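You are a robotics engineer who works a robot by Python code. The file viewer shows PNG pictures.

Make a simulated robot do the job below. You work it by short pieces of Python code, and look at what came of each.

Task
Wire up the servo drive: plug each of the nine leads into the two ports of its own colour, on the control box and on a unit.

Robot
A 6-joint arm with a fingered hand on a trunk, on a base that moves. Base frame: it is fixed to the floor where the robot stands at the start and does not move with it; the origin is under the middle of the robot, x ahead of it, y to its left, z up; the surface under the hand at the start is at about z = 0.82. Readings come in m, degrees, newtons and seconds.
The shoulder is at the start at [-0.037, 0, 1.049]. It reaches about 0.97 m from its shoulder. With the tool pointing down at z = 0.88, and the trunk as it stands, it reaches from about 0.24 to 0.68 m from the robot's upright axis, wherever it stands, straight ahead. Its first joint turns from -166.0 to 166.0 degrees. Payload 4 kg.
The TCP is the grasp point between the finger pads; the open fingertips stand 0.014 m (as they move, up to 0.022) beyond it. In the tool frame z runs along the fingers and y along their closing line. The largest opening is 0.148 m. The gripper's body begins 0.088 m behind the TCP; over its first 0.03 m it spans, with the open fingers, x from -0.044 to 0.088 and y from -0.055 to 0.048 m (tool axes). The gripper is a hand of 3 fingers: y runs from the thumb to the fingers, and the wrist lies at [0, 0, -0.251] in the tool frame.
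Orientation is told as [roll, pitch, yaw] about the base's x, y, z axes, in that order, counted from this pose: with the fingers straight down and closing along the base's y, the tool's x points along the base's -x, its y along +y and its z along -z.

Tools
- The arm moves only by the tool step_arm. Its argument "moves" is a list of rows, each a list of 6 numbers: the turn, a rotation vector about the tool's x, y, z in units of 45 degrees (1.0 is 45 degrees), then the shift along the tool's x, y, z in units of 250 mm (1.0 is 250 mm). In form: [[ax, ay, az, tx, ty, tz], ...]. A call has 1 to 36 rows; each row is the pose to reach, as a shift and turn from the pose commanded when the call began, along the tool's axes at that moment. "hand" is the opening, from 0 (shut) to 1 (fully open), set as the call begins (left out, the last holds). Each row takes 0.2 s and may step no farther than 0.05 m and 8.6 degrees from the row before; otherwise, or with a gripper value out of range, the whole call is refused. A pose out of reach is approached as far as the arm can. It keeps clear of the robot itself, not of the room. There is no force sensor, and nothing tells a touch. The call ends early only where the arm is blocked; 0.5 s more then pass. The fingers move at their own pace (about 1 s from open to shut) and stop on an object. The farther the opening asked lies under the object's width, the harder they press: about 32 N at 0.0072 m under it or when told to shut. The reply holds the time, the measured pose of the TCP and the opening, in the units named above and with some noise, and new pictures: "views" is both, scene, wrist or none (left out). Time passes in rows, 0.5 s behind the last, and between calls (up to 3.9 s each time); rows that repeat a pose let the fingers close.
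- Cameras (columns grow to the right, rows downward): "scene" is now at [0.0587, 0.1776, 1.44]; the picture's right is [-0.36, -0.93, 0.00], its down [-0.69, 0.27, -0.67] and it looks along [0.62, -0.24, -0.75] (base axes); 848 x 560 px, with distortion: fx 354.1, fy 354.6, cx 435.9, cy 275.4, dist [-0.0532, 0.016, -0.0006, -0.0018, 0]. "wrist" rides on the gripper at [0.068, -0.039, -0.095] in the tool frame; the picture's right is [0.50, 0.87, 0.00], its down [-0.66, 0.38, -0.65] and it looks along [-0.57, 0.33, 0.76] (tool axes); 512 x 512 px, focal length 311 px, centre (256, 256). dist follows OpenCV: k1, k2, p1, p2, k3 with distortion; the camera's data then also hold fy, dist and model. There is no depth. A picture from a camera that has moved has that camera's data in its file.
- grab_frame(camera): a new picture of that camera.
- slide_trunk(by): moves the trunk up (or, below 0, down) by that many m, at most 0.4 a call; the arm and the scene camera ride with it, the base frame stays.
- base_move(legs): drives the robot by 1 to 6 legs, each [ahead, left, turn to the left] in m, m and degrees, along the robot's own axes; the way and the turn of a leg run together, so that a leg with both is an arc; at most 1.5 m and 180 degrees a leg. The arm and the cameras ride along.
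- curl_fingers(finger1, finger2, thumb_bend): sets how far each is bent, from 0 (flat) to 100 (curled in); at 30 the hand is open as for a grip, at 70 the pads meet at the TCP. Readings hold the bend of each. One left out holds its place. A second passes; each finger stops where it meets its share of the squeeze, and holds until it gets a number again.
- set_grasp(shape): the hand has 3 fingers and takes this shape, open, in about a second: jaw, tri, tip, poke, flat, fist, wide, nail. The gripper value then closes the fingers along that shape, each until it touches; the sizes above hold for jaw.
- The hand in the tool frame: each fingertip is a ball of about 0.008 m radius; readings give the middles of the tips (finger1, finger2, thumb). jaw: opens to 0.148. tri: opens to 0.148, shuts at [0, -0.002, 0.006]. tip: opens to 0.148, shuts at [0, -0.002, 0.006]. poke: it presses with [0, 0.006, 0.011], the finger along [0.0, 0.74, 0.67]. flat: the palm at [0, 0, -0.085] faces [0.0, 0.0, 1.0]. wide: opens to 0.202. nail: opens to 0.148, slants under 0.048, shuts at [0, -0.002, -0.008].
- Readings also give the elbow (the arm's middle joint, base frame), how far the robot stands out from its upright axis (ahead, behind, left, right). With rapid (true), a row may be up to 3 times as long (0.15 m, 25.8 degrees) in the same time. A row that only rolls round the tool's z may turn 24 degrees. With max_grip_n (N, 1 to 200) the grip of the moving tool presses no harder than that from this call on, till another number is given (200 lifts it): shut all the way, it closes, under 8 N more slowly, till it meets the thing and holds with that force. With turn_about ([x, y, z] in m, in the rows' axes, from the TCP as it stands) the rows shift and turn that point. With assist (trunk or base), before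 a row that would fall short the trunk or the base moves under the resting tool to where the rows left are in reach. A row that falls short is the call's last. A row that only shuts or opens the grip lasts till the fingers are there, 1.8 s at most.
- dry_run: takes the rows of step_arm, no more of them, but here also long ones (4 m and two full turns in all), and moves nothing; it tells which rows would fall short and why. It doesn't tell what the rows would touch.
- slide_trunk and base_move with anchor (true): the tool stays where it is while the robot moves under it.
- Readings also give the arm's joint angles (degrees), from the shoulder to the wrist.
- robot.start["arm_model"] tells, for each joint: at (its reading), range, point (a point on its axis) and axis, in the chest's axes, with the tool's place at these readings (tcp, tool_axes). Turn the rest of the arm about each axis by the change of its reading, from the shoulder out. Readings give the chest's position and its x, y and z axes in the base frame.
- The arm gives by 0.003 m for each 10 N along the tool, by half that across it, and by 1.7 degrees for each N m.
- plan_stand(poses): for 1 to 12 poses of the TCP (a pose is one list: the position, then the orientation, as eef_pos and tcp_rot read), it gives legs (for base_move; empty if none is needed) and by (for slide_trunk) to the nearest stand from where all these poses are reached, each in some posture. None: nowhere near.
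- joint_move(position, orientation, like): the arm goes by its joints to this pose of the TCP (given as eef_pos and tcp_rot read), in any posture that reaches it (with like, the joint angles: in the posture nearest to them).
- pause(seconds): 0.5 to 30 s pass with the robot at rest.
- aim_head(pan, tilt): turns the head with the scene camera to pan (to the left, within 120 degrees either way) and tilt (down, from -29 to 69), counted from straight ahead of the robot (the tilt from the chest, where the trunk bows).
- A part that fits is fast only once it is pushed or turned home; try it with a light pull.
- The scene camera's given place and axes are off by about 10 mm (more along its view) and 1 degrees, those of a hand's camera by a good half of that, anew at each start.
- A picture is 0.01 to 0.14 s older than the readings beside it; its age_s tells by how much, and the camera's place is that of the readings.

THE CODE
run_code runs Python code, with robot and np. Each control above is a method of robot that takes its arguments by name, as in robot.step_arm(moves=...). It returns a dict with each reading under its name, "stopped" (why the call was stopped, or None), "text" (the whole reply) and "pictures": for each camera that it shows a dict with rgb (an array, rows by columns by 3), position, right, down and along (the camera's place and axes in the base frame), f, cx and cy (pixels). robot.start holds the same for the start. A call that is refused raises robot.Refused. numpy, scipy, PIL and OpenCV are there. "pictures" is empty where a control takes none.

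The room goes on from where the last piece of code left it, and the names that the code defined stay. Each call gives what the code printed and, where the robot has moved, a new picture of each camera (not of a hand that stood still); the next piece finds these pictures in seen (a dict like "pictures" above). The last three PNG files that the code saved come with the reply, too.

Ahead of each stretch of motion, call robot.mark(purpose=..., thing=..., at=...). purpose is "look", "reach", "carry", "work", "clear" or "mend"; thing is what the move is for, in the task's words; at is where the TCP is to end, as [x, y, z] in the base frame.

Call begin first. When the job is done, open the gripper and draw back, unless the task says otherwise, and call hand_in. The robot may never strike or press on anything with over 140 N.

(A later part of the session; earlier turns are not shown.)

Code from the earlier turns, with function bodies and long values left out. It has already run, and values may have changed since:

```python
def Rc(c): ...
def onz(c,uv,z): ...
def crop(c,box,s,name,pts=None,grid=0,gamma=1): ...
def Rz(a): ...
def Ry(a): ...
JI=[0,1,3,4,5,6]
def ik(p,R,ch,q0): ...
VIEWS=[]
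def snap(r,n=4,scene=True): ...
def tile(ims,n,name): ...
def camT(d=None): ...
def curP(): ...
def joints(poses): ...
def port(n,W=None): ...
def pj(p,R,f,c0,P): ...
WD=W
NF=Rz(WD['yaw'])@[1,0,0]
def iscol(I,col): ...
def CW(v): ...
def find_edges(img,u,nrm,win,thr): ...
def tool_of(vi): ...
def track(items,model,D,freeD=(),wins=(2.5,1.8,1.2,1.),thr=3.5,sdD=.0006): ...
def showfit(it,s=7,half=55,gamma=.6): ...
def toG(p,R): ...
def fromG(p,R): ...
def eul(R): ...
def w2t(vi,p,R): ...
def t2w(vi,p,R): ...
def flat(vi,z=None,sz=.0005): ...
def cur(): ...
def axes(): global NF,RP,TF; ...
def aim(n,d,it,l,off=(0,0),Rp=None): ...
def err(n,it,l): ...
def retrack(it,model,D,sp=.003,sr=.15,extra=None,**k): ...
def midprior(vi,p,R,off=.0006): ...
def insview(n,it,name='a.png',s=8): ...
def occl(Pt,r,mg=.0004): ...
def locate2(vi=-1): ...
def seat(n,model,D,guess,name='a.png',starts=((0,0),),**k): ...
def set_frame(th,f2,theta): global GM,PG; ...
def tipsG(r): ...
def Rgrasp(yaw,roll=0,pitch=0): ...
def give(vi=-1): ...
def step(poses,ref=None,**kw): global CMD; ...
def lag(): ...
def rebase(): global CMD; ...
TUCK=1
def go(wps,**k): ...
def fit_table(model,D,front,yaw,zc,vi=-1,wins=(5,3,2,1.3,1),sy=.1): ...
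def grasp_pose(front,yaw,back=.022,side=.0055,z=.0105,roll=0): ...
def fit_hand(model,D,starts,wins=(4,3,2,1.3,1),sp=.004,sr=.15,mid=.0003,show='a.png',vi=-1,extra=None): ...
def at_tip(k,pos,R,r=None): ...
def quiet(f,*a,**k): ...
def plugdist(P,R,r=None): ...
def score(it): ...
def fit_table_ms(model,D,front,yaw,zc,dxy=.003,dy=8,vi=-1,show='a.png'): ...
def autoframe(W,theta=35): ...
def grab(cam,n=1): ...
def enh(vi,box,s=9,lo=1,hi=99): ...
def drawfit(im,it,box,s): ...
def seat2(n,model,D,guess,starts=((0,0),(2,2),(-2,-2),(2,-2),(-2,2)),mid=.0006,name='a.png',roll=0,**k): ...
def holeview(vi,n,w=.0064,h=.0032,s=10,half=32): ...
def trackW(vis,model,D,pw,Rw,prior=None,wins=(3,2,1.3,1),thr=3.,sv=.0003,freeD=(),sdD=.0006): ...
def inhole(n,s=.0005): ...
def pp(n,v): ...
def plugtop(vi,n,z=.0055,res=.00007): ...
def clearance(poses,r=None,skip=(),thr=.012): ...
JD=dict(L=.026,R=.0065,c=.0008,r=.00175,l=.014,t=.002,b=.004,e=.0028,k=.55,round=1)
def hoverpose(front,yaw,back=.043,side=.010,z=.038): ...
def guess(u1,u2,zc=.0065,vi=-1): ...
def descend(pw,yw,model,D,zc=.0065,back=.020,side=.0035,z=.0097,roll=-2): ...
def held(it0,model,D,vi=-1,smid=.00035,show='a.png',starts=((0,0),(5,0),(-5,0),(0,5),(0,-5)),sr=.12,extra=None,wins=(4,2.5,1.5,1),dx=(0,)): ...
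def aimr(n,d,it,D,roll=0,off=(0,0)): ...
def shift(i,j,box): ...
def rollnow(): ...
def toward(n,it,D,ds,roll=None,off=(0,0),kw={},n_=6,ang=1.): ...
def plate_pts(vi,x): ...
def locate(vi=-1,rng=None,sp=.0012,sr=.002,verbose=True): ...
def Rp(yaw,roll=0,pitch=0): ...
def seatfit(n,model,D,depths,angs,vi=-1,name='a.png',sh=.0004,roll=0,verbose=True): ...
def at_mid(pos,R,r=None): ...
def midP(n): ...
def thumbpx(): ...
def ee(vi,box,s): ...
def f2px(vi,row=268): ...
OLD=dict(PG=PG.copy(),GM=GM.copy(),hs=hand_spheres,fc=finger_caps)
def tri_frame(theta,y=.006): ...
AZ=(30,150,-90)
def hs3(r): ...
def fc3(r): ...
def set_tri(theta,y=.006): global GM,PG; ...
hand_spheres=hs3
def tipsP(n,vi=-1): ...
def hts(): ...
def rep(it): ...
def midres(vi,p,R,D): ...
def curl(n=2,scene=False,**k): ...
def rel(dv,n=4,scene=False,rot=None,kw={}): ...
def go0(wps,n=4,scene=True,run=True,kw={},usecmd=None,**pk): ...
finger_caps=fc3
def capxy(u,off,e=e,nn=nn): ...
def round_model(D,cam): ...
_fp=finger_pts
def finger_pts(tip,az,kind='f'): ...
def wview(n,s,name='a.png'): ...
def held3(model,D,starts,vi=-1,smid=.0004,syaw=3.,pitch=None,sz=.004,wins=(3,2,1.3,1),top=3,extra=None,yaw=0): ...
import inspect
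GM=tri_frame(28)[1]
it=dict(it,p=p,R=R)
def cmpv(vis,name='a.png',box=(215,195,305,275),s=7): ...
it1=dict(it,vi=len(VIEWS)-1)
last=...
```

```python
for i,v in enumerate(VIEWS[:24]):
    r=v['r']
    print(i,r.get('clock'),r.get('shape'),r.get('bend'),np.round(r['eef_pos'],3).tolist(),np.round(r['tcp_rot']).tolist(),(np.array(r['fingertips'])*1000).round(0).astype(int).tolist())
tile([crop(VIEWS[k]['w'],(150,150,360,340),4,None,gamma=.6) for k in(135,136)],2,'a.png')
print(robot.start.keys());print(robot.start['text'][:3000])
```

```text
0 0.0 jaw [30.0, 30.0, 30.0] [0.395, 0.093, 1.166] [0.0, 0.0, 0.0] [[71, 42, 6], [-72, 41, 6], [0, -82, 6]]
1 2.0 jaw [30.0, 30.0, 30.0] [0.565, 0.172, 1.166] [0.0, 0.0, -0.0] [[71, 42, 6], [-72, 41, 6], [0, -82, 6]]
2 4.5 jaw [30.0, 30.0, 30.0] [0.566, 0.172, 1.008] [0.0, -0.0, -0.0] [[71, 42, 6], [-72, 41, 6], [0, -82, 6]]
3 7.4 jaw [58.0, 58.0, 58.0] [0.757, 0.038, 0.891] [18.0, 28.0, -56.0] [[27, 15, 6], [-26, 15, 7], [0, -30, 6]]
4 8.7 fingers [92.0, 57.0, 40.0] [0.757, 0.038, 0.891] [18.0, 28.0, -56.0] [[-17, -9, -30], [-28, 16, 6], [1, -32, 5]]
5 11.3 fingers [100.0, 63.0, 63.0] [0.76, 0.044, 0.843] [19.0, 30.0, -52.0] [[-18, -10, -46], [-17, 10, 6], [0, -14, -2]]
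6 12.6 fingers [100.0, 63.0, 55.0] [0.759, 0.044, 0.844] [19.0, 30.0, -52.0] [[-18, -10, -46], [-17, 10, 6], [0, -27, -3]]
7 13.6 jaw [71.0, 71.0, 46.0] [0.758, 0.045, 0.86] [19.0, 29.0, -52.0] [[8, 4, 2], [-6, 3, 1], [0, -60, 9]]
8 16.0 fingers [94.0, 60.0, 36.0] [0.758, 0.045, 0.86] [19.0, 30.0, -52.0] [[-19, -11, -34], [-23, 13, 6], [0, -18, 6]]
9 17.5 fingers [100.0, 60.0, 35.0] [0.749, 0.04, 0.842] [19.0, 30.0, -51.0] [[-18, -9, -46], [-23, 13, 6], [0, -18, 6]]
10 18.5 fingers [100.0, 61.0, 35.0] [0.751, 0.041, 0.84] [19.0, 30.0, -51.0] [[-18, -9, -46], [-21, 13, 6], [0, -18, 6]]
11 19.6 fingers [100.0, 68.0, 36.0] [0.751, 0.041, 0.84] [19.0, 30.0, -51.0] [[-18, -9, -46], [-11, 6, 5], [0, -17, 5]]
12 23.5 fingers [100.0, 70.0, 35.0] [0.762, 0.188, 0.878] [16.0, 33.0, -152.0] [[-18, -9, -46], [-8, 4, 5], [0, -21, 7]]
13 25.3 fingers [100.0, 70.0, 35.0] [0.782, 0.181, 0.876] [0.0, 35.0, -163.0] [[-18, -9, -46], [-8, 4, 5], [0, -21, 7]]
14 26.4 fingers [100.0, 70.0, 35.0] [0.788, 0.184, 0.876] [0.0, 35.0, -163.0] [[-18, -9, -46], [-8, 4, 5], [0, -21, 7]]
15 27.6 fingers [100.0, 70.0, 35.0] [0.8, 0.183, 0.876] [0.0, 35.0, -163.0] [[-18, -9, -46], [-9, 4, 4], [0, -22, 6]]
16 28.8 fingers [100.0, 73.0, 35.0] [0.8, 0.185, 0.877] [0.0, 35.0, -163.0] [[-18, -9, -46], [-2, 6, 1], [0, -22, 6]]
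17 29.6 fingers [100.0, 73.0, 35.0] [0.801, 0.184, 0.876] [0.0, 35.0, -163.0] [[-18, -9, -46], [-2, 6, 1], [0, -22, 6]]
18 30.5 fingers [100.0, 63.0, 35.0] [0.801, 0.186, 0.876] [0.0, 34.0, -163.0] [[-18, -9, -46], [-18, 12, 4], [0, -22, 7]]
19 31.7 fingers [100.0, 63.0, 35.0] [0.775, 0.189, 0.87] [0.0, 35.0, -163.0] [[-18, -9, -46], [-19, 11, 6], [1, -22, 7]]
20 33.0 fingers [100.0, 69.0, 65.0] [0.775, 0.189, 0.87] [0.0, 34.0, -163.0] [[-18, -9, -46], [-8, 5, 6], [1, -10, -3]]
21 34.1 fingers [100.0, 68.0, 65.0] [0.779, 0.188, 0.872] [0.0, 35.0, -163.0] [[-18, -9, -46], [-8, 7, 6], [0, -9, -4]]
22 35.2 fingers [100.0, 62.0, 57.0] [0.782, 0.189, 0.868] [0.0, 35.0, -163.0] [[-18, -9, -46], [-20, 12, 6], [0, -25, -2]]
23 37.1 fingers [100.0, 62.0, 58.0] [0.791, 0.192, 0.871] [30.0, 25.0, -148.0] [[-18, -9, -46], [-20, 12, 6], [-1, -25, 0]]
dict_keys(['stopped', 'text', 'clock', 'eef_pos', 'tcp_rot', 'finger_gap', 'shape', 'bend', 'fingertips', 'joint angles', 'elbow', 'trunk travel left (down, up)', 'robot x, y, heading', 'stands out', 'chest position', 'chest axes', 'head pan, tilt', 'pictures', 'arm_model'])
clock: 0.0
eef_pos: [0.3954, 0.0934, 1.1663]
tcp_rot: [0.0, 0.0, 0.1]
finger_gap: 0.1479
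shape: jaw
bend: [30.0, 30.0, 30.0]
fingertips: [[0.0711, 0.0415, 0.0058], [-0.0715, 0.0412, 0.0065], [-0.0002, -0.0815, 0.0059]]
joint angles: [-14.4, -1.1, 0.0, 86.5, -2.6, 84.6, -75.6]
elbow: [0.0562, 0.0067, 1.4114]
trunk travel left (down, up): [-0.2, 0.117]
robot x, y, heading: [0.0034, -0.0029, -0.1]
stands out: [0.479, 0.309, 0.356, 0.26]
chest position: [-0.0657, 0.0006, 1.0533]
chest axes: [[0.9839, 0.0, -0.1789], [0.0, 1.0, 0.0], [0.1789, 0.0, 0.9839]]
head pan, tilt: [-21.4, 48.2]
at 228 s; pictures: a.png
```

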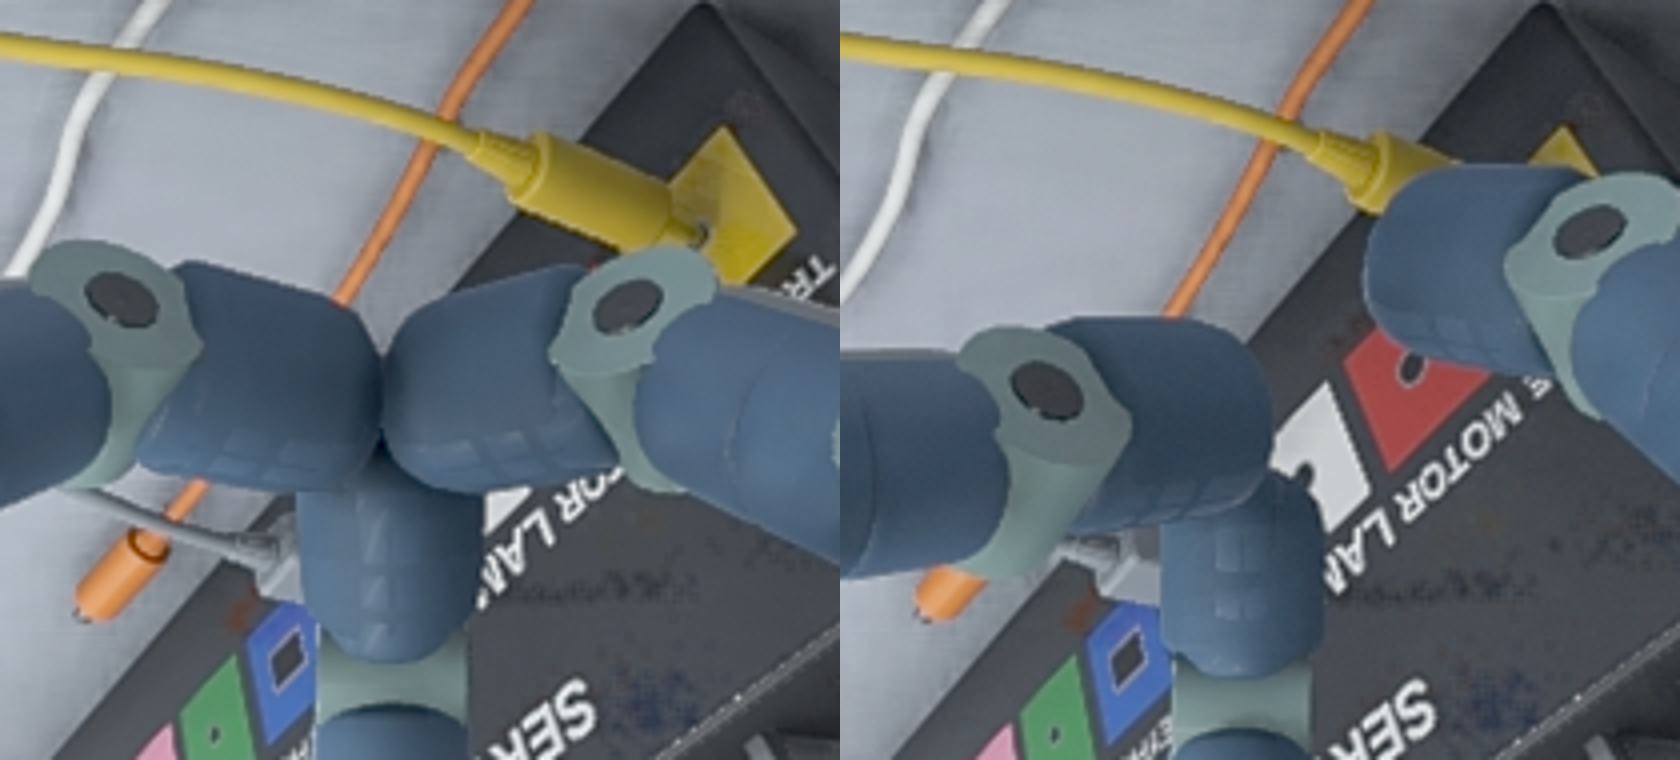

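```python
print(robot.start['arm_model']);print(JI)
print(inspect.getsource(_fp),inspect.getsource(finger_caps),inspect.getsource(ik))
v=snap(VIEWS[-1]['r'],8,True);locate()
f,y=guess((238,190),(192,198));print(f,y)
pw,yw,it=fit_table_ms(round_model,JD,f,y,.0065);print(((pw-port('Cyellow'))@RP*1000).round(1))
for k in(96,98,99,100,101,112,113,114,116,118,120,121): print(k,VIEWS[k]['r']['bend'],tipsP('Cyellow',k)[1:].tolist())
tile([crop(VIEWS[k]['w'],(190,190,330,300),3.4,None,gamma=.6) for k in(96,98,99,100,101,112,113,114,116,118,120,121)],4,'b.png')
```

```text
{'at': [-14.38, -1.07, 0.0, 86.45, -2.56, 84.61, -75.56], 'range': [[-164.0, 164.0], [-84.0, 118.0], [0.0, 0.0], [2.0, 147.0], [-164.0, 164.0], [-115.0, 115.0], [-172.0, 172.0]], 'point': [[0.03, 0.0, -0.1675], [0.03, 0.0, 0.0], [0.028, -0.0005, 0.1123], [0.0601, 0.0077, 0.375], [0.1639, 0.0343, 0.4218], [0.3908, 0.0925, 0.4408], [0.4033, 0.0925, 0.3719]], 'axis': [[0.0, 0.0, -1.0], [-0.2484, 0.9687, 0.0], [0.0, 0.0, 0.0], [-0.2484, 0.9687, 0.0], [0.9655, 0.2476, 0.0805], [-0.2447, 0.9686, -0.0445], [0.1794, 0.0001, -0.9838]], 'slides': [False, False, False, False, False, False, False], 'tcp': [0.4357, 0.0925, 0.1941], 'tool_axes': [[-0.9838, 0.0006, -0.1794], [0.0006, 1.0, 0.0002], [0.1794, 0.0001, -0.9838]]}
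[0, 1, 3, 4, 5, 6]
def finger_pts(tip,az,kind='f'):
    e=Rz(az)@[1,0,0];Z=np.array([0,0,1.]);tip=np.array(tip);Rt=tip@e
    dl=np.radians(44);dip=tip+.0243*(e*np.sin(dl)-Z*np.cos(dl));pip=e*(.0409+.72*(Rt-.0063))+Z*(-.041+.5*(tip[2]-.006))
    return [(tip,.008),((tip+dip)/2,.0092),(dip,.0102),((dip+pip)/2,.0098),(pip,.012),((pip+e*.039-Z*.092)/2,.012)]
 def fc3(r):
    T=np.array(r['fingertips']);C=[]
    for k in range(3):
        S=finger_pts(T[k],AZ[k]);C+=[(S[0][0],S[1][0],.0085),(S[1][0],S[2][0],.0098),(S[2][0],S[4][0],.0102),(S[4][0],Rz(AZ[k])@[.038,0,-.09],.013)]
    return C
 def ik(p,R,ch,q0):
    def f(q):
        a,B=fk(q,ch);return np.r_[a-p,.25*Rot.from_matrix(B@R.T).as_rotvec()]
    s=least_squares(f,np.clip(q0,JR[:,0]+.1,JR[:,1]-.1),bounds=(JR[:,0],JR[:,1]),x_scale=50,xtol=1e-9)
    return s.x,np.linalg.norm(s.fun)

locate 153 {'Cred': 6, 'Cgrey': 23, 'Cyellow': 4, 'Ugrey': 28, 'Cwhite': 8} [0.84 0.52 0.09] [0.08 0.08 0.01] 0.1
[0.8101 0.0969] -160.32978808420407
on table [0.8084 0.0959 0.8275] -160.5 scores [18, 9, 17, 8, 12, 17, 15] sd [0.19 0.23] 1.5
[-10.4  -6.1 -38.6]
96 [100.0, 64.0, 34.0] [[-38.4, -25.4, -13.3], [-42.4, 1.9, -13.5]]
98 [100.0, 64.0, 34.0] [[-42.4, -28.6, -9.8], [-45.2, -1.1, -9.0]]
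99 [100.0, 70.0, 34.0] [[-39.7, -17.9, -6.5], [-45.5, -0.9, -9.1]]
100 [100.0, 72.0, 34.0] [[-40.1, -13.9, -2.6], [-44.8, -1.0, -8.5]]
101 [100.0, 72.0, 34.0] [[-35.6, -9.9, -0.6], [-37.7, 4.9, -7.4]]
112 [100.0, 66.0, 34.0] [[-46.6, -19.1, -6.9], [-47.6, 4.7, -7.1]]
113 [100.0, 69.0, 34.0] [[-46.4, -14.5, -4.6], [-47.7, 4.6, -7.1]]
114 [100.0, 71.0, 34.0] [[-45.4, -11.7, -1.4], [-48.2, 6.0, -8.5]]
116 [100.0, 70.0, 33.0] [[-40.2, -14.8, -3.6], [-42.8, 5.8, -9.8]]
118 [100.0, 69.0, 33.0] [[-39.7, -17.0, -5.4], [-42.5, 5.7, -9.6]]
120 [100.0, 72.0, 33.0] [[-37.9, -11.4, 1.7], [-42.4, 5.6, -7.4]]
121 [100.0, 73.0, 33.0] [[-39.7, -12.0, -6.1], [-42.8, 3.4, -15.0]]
at 228 s; pictures: a.png, b.png
```

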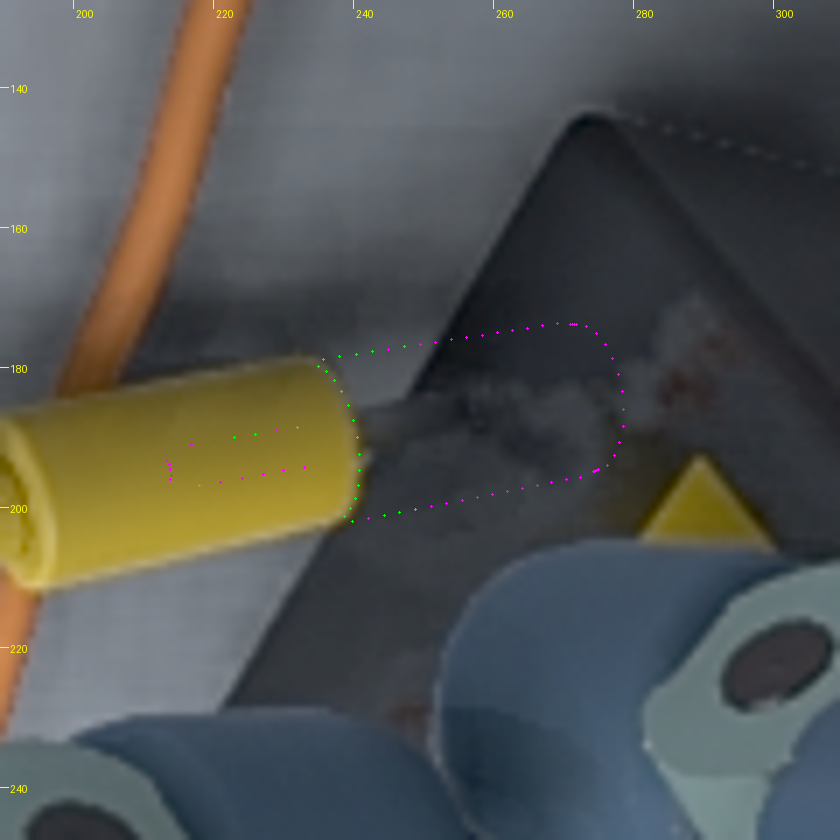

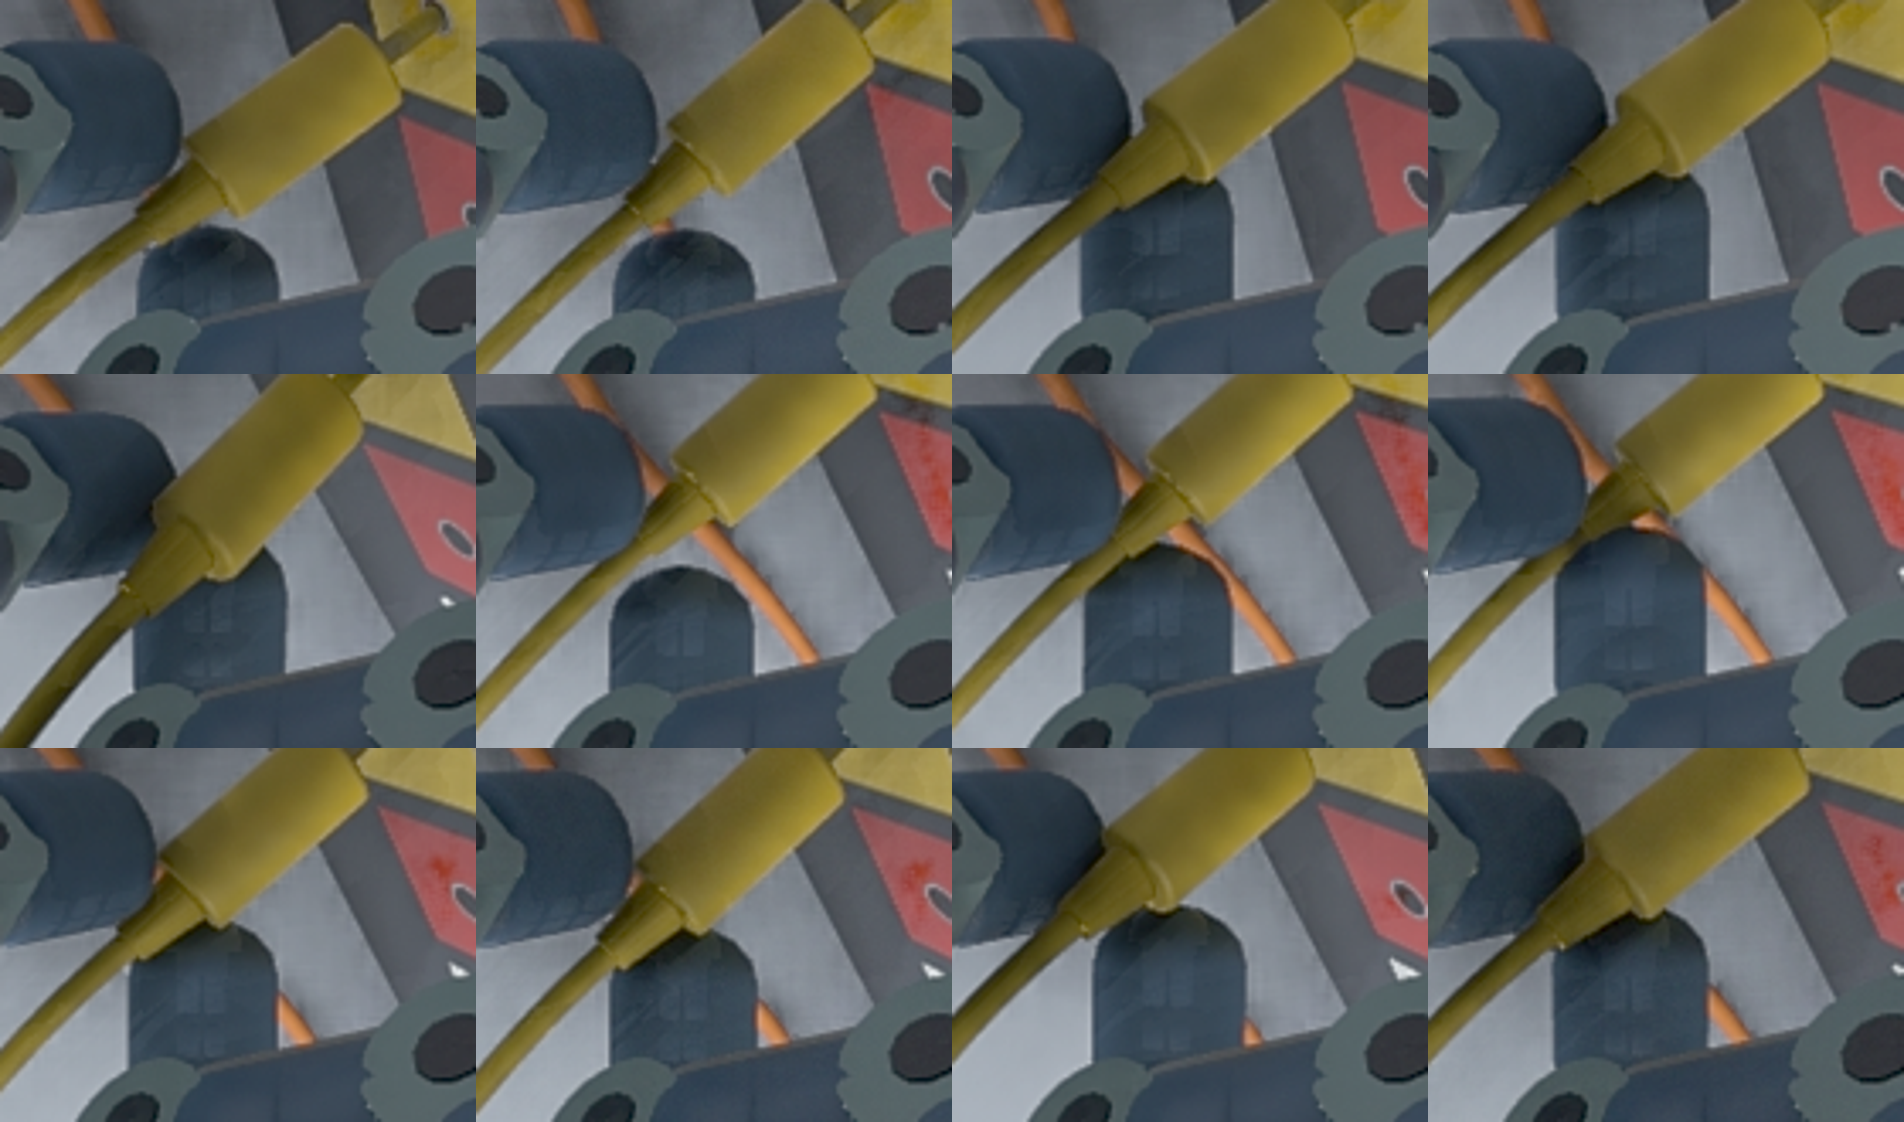

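```python
f,y=guess((192,198),(236,190),zc=.008);f=onz(CW(VIEWS[-1]),[(236,190)],.8275)[0];print(f,y)
def fit_lean(model,D,front,yaw,pitch,vi=-1,zf=.0065,sz=.0005,spt=3.,show='a.png'):
    vi%=len(VIEWS);B=[]
    for dx,dy,da in[(0,0,0),(.002,0,0),(-.002,0,0),(0,.002,0),(0,-.002,0),(0,0,6),(0,0,-6)]:
        p,R=w2t(vi,np.array([front[0]+dx,front[1]+dy,WD['zt']+zf]),Rz(yaw+da)@Ry(pitch))
        def pr(q,S,p=p,R=R):
            pw,Rw=t2w(vi,q,S);return np.r_[(pw[2]-WD['zt']-zf)/sz,(eul(Rw)[1]-pitch)/spt,eul(Rw)[0]/.5,(q-p)/.005]
        it=dict(vi=vi,p=p,R=R,prior=pr);track([it],model,D,wins=(4,3,2,1.3,1));B.append(it)
    it=max(B,key=score);pw,Rw=t2w(vi,it['p'],it['R']);print([round(score(b)) for b in B],pw.round(4),eul(Rw),np.median(abs(it['e'])).round(2))
    if show: showfit(it,s=7,half=60).save(show)
    return pw,Rw,it
pw,Rw,it=fit_lean(round_model,JD,f,y,8)
print(((pw-port('Cyellow'))@RP*1000).round(1),((pw-Rw[:,0]*JD['L']-port('Cyellow'))@RP*1000).round(1))
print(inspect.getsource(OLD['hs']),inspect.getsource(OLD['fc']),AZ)
def b_frame(theta,rt=.011,r2=.0085,z=.0055):
    T=np.array([0,-rt,z]);F=np.array([-.866*r2,.5*r2,z]);y=(T-F)/np.linalg.norm(T-F);f=np.array([-y[1],y[0],0]);t=np.radians(theta)
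    x=f*np.cos(t)+np.array([0,0,np.sin(t)]);return (T+F)/2,np.array([x,y,np.cross(x,y)])
ct=camT();c=dict(VIEWS[114]['w']);pts=[]
for th in(15,25,35):
    a,G=b_frame(th);pts+=list(pj(ct['position'],Rc(ct),ct['f'],256.,np.array([a+G[0]*s-G[2]*.0023 for s in(.007,.02,.033,.046)])))
crop(c,(170,120,420,320),4,'b.png',pts=pts,gamma=.6);print(b_frame(30))
```

```text
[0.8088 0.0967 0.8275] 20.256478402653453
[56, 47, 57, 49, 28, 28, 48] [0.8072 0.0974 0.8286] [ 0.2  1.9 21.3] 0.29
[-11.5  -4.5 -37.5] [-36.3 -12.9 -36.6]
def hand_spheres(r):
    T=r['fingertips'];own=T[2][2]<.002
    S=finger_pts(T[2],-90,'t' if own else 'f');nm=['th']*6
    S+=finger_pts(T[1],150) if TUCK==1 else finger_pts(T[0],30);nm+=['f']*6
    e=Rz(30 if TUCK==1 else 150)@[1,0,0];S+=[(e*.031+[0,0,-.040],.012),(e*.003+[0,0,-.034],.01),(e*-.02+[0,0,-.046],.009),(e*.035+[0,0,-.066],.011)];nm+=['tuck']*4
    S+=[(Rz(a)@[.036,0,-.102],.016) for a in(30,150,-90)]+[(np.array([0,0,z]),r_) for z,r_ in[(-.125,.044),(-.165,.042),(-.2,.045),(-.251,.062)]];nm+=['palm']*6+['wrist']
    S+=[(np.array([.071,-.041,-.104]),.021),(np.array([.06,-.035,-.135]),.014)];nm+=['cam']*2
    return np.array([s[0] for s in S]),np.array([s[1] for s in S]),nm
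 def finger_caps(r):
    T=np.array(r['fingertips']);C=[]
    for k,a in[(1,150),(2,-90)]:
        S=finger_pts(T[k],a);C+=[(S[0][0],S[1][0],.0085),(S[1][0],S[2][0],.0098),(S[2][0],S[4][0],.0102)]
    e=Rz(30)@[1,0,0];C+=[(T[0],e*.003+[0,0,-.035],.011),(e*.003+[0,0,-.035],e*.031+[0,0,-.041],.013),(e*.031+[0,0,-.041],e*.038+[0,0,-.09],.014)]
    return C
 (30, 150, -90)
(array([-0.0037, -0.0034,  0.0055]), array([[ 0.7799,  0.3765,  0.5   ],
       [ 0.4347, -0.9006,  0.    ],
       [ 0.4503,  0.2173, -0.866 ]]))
at 228 s; pictures: a.png, b.png
```

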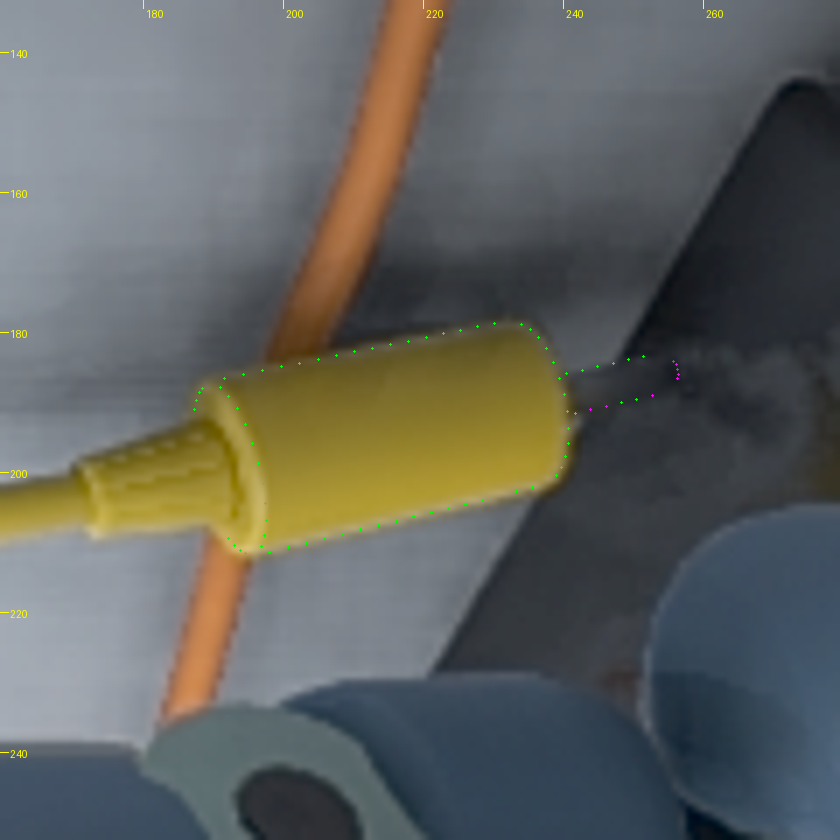

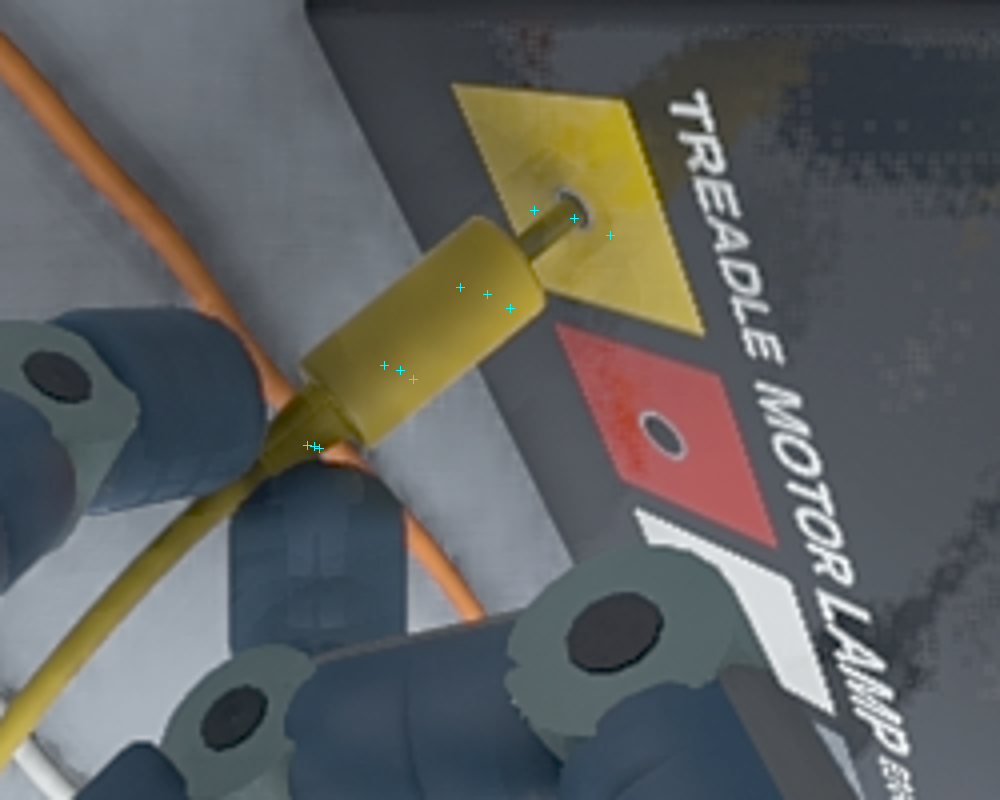

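```python
robot.mark(purpose='mend',thing='yellow lead plug',at=[float(x) for x in pw-Rw[:,0]*.033])
r=robot.curl_fingers(finger1=65,finger2=62);print(r['bend'],(np.array(r['fingertips'])*1000).round(1).tolist())
r=robot.curl_fingers(thumb_bend=70);print(r['bend'],(np.array(r['fingertips'])*1000).round(1).tolist());print(r['text'])
v=snap(r,2,False)
```

```text
[65.0, 63.0, 64.0] [[15.1, 8.8, 6.3], [-17.9, 11.1, 6.0], [0.2, -4.8, -7.8]]
[65.0, 62.0, 70.0] [[15.1, 8.8, 6.3], [-18.9, 11.2, 6.2], [-0.6, -5.7, 3.9]]
clock: 230.0
eef_pos: [0.7837, 0.1016, 0.8753]
tcp_rot: [33.7, 0.1, -89.1]
finger_gap: 0.0061
shape: fingers
bend: [65.0, 62.0, 70.0]
fingertips: [[0.0151, 0.0088, 0.0063], [-0.0189, 0.0112, 0.0062], [-0.0006, -0.0057, 0.0039]]
joint angles: [-2.7, 7.9, 0.0, 97.3, -2.5, 27.3, 3.1]
elbow: [0.3254, 0.0852, 1.2204]
trunk travel left (down, up): [-0.04, 0.277]
robot x, y, heading: [0.1661, 0.079, -0.2]
stands out: [0.642, 0.313, 0.356, 0.26]
chest position: [0.1214, 0.0821, 0.8917]
chest axes: [[0.971, -0.0056, -0.2391], [0.0057, 1.0, 0.0], [0.2391, -0.0014, 0.971]]
head pan, tilt: [-21.4, 48.2]
at 230 s; pictures: scene, wrist
```

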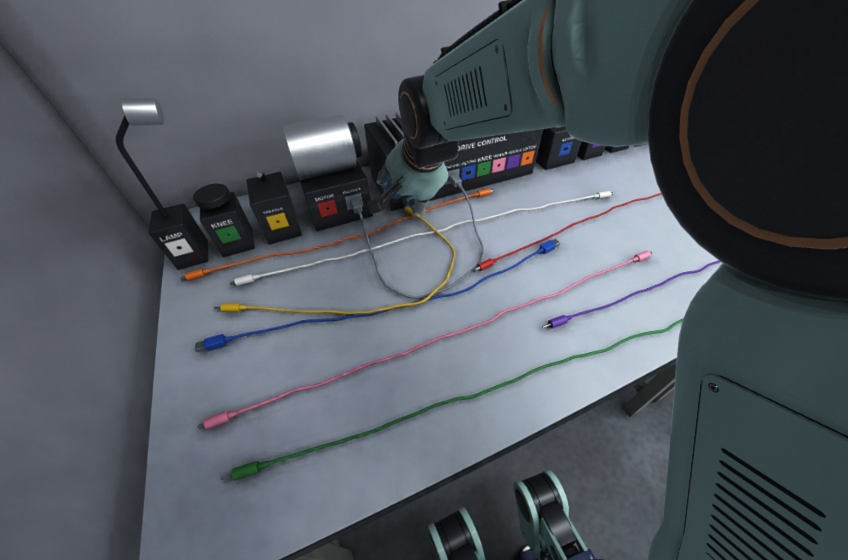

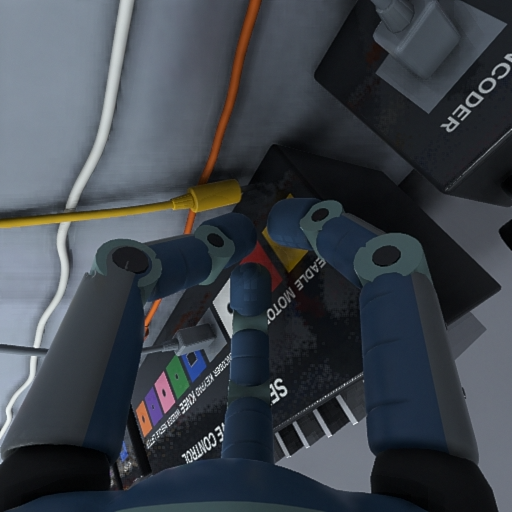

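```python
def tp_(r): return r['bend'],(np.array(r['fingertips'])*1000).round(1).tolist()
r=robot.curl_fingers(thumb_bend=66);print(tp_(r))
r=robot.curl_fingers(finger1=100,thumb_bend=66);print(tp_(r))
v=snap(r,2,False)
```

```text
([65.0, 62.0, 66.0], [[15.1, 8.8, 6.3], [-18.9, 11.2, 6.2], [0.6, -14.6, 6.0]])
([84.0, 62.0, 66.0], [[-11.4, -7.0, -15.8], [-18.9, 11.2, 6.2], [0.6, -14.6, 6.0]])
at 232 s; pictures: scene, wrist
```

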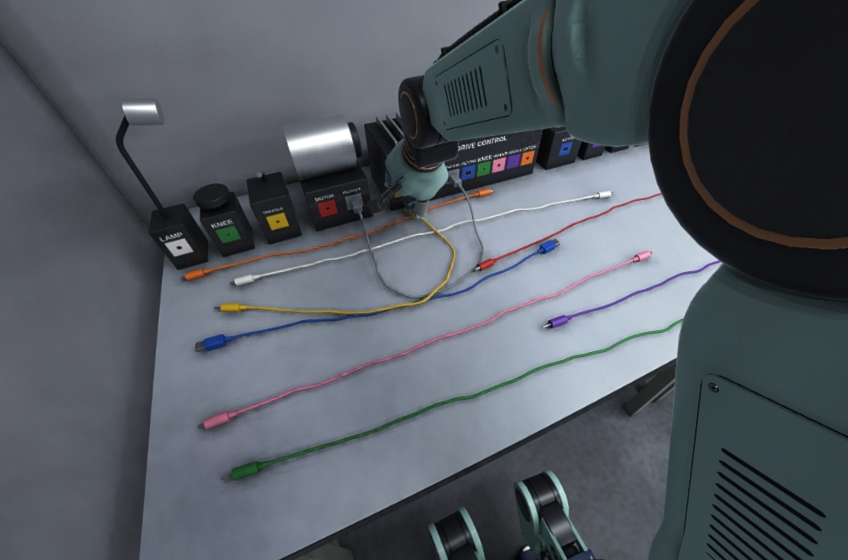

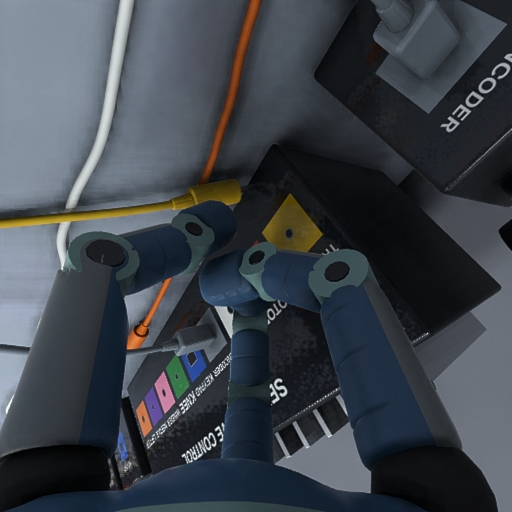

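```python
TRI=dict(fp=finger_pts,hs=hand_spheres,fc=finger_caps)
finger_pts=_fp;hand_spheres=OLD['hs'];finger_caps=OLD['fc'];PAIR=[1,2]
print(TUCK)
rebase()
PG,GM=b_frame(30,.0105,.009)
tgt=np.r_[(pw-Rw[:,0]*.0335-NF*.002)[:2],WD['zt']+.027]
P,R=curP();print(eul(R@GM.T),(P-port('Cyellow'))@RP*1000)
VIEWS[-1]['r']['fingertips'][0]=[-.018,-.010,-.046]
robot.mark(purpose='reach',thing='yellow lead plug',at=[float(x) for x in tgt])
v=go([(np.r_[tgt[:2]-NF[:2]*.004,P[2]-.004],Rgrasp(0)),(tgt,Rgrasp(21))],vmax=.012,wmax=8,n=8,scene=False)
print(tp_(v['r']))
pw1,Rw1,its,_=trackW([153,len(VIEWS)-1],round_model,JD,pw,Rw)
print(((pw1-port('Cyellow'))@RP*1000).round(1),eul(Rw1),[round(score(i)) for i in its]);tile([showfit(i,6,55) for i in its],2,'a.png')
```

```text
1
[-30.   11.1  52.6] [-34.5472  -4.1141   2.7025]
clearance mm: {}
13 rows; q min [-2.  7. 95. -2. 27.  4.] max [ 5. 11. 98. 24. 35. 63.] err 0.0
locate 156 {'Cyellow': 32, 'Cred': 19} [-0.42  0.2  -0.32] [ 0.02 -0.01  0.03] 0.11
miss mm [ 1.2  1.9 -1.6] deg [-0.1 -0.1  0.3] lag [ 1.2  1.9 -1.6] bend [100.0, 62.0, 67.0] tips [[-39.5, 0.6, 35.8], [-5.5, -19.5, -4.0], [-2.9, 7.3, 6.7]]
([100.0, 62.0, 67.0], [[-18.1, -11.0, -45.2], [-18.9, 11.2, 6.2], [0.2, -9.1, -1.8]])
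[-13.8  -3.  -35.1] [ 0.1  3.  19.6] [71, 60]
at 235 s; pictures: scene, wrist, a.png
```

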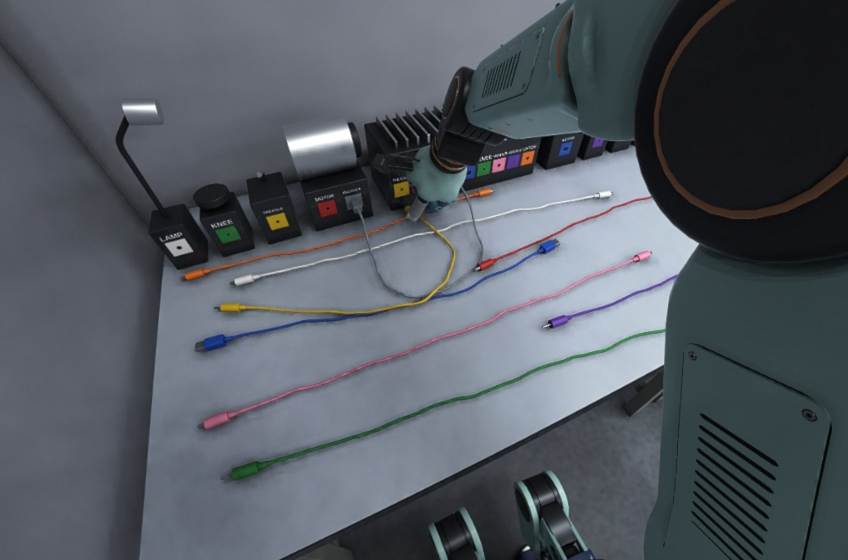

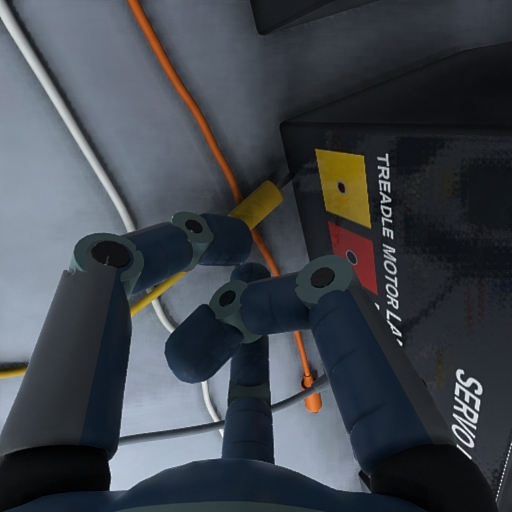

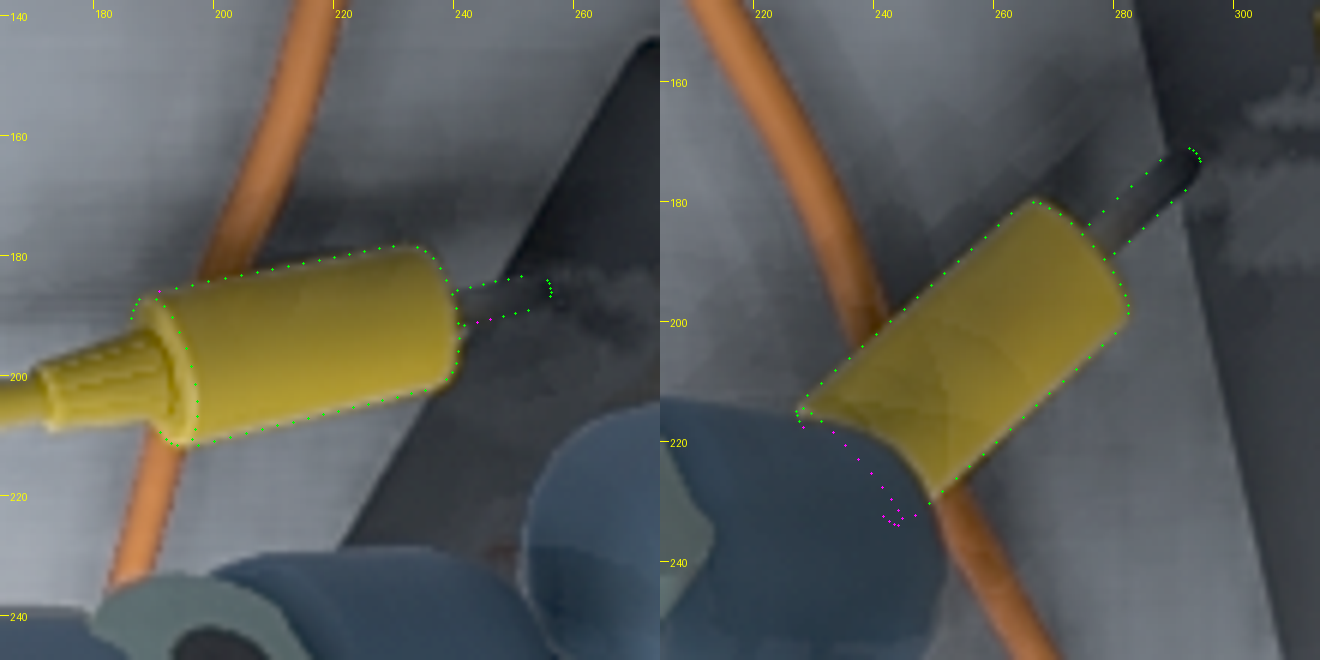

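```python
pw,Rw=pw1,Rw1
r=robot.curl_fingers(finger1=64,finger2=65,thumb_bend=63);print(tp_(r))
v=snap(r,2,False)
def hs_all(r):
    T=r['fingertips'];S=[];nm=[]
    for k in range(3): S+=_fp(T[k],AZ[k]);nm+=[('f1','f2','th')[k]+x for x in('tip','dist','dip','mid','pip','prox')]
    S+=[(Rz(a)@[.036,0,-.102],.016) for a in AZ]+[(np.array([0,0,z]),r_) for z,r_ in[(-.125,.044),(-.165,.042),(-.2,.045),(-.251,.062)]];nm+=['palm']*6+['wrist']
    S+=[(np.array([.071,-.041,-.104]),.021),(np.array([.06,-.035,-.135]),.014)];nm+=['cam']*2
    return np.array([s[0] for s in S]),np.array([s[1] for s in S]),nm
hand_spheres=hs_all;finger_caps=TRI['fc']
def fake(r1,r2,rt): return dict(fingertips=[Rz(a)@[x/1000,0,0]+[0,0,.006] for a,x in zip(AZ,(r1,r2,rt))])
for th in(35,40,45):
    PG,GM=b_frame(th,.0097,.0097,.0058)
    for nn in('Cyellow','Cwhite','Uwhite'):
        print(th,nn,end=' ');clearance([(pp(nn,(-32.5,0,2)),Rp(0))],r=fake(15,9.7,9.7),thr=.015)
    print(joints([(pp('Cyellow',(-32.5,0,2)),Rp(0))])[0].round(0))
```

```text
([82.0, 65.0, 64.0], [[-3.5, -2.7, -18.3], [-14.7, 8.7, 6.1], [0.3, -12.9, -2.1]])
35 Cyellow clearance mm: {'unit': (2.1, 'f1dip', 0)}
35 Cwhite clearance mm: {'unit': (2.1, 'f1dip', 0), 'Cgrey': (4.7, 'f2dip', 0)}
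35 Uwhite clearance mm: {'unit': (2.1, 'f1dip', 0), 'wall': (-17.8, 'cam', 0)}
[[-2.  8. 98.  0. 25. 58.]]
40 Cyellow clearance mm: {'unit': (5.3, 'f1dip', 0)}
40 Cwhite clearance mm: {'unit': (5.3, 'f1dip', 0), 'Cgrey': (4.0, 'f2dip', 0)}
40 Uwhite clearance mm: {'unit': (5.3, 'f1dip', 0), 'wall': (-17.3, 'cam', 0)}
[[ -2.   6. 103.   1.  17.  58.]]
45 Cyellow clearance mm: {'unit': (8.5, 'f1dip', 0)}
45 Cwhite clearance mm: {'unit': (8.5, 'f1dip', 0), 'Cgrey': (3.4, 'f2dip', 0)}
45 Uwhite clearance mm: {'unit': (8.7, 'f1dip', 0), 'wall': (-16.9, 'cam', 0)}
[[ -2.   5. 107.   3.   9.  56.]]
at 236 s; pictures: scene, wrist
```

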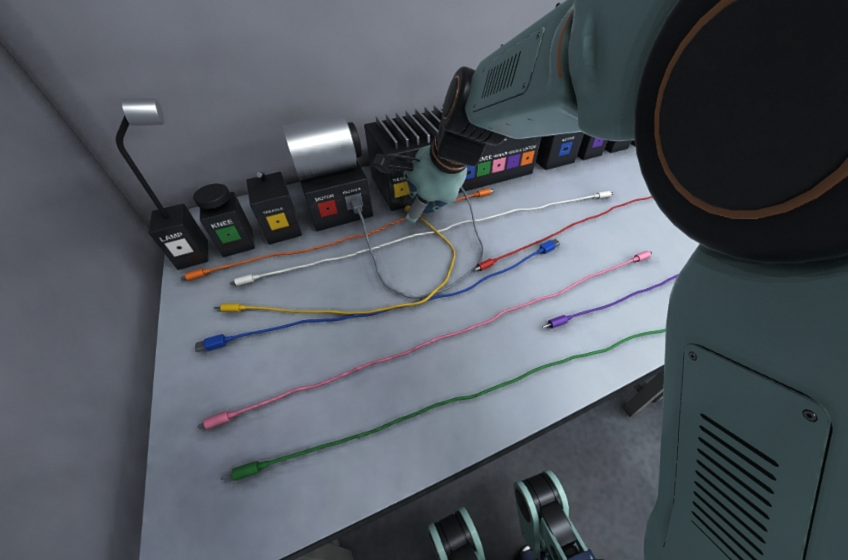

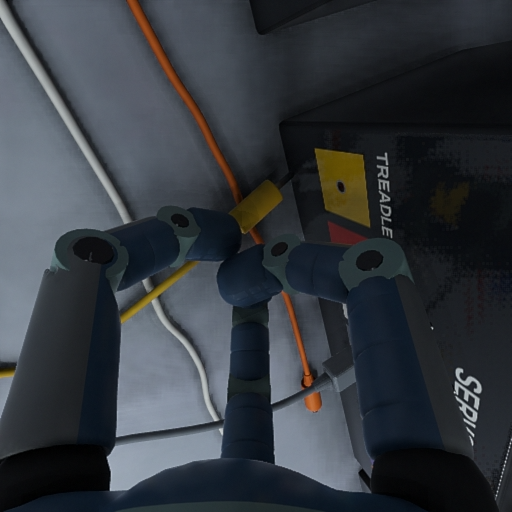

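```python
PG,GM=b_frame(40,.0097,.0097,.0058)
rear=pw-Rw[:,0]*JD['L'];yw=eul(Rw)[2]
gp=rear-Rw[:,0]*.0068+[0,0,.002]
VIEWS[-1]['r']['fingertips']=[list(x) for x in fake(17.5,17,19)['fingertips']]
v=go([(gp+[0,0,.012]-Rw[:,0]*.002,Rgrasp(yw))],vmax=.006,wmax=3,n=6,scene=False,usecmd=True)
print(tp_(v['r']),hts())
```

```text
clearance mm: {'unit': (9.3, 'f1dip', 0)}
6 rows; q min [ 5.  7. 95. 25. 24. -5.] max [  6.  11. 105.  48.  34.  19.] err 0.0
locate 158 {'Cyellow': 25} [ 0.57 -0.01  0.24] [0.01 0.01 0.  ] 0.1
miss mm [ 1.4  2.3 -1.4] deg [ 0.  -0.4 -0. ] lag [ 1.4  2.3 -1.4] bend [67.0, 65.0, 63.0] tips [[14.5, 0.2, 15.6], [-2.5, -14.9, -2.5], [-4.2, 17.7, -3.8]]
([67.0, 65.0, 63.0], [[14.2, 8.0, 3.2], [-14.7, 8.7, 6.1], [-0.2, -20.6, 6.0]]) [40.1 21.9 20.5]
at 238 s; pictures: scene, wrist
```

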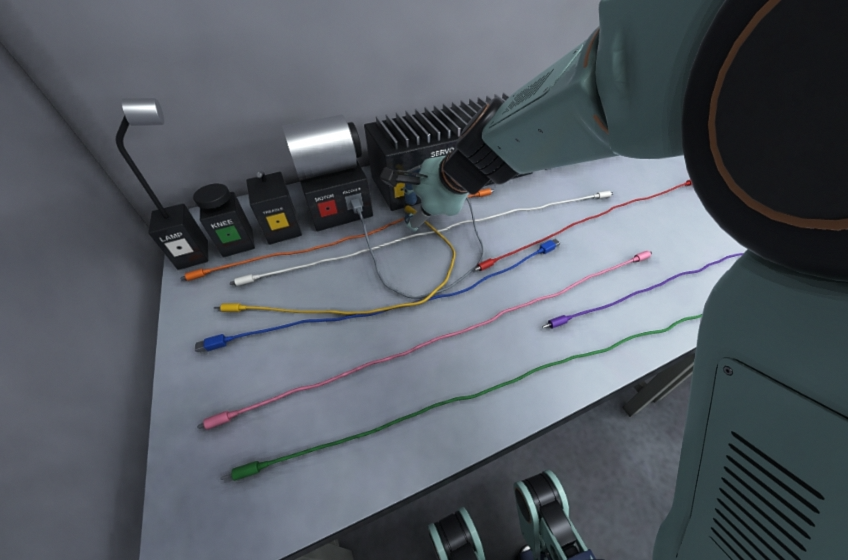

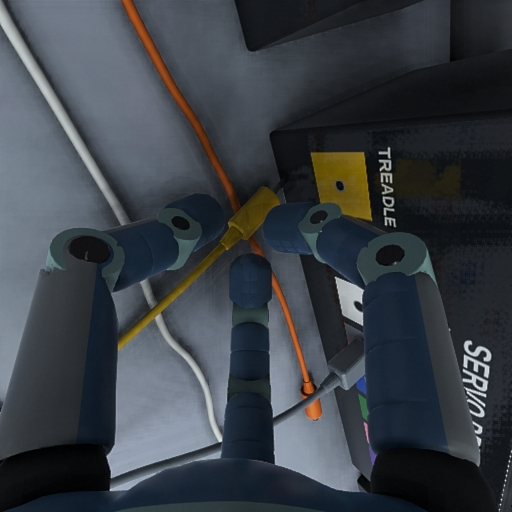

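```python
pw,Rw,its,_=trackW([153,156,len(VIEWS)-1],round_model,JD,pw,Rw)
print(((pw-port('Cyellow'))@RP*1000).round(1),eul(Rw),[round(score(i)) for i in its])
rear=pw-Rw[:,0]*JD['L'];yw=eul(Rw)[2]
gp=rear-Rw[:,0]*.0068+[0,0,.002];print(gp)
rebase()
v=go([(gp,Rgrasp(yw))],vmax=.006,wmax=3,n=6,scene=False)
print(tp_(v['r']),hts())
pw,Rw,its,_=trackW([153,156,len(VIEWS)-1],round_model,JD,pw,Rw);it=its[-1];rep(it);showfit(it,7,55).save('a.png')
```

```text
[-13.9  -3.  -35.1] [ 0.1  3.1 19.5] [71, 60, 61]
[0.7737 0.0879 0.8348]
clearance mm: {'table': (2.0, 'thtip', 3)}
4 rows; q min [  6.   8. 105.  49.  23.  -8.] max [  6.   9. 106.  51.  23.  -6.] err 0.0
locate 159 {'Cyellow': 26} [ 0.44  0.43 -0.42] [ 0.02 -0.   -0.01] 0.1
miss mm [-0.6 -1.2 -0.3] deg [0.3 0.1 0.2] lag [-0.6 -1.2 -0.3] bend [64.0, 65.0, 63.0] tips [[17.7, -1.2, 15.2], [-2.5, -14.9, -2.5], [-4.2, 17.7, -3.8]]
([64.0, 65.0, 63.0], [[15.4, 10.3, 5.6], [-14.7, 8.7, 6.1], [-0.2, -20.6, 6.0]]) [28.7 10.9  9.8]
159 G [34.1  0.8 -3.7] [-0.2  3.1 -0.2] n 65 sc 59 med 0.09 f1,f2,th in plug [[-17.4, -2.1, 17.9], [-36.5, -15.8, -0.9], [-38.3, 16.8, -2.2]]
at 239 s; pictures: scene, wrist, a.png
```

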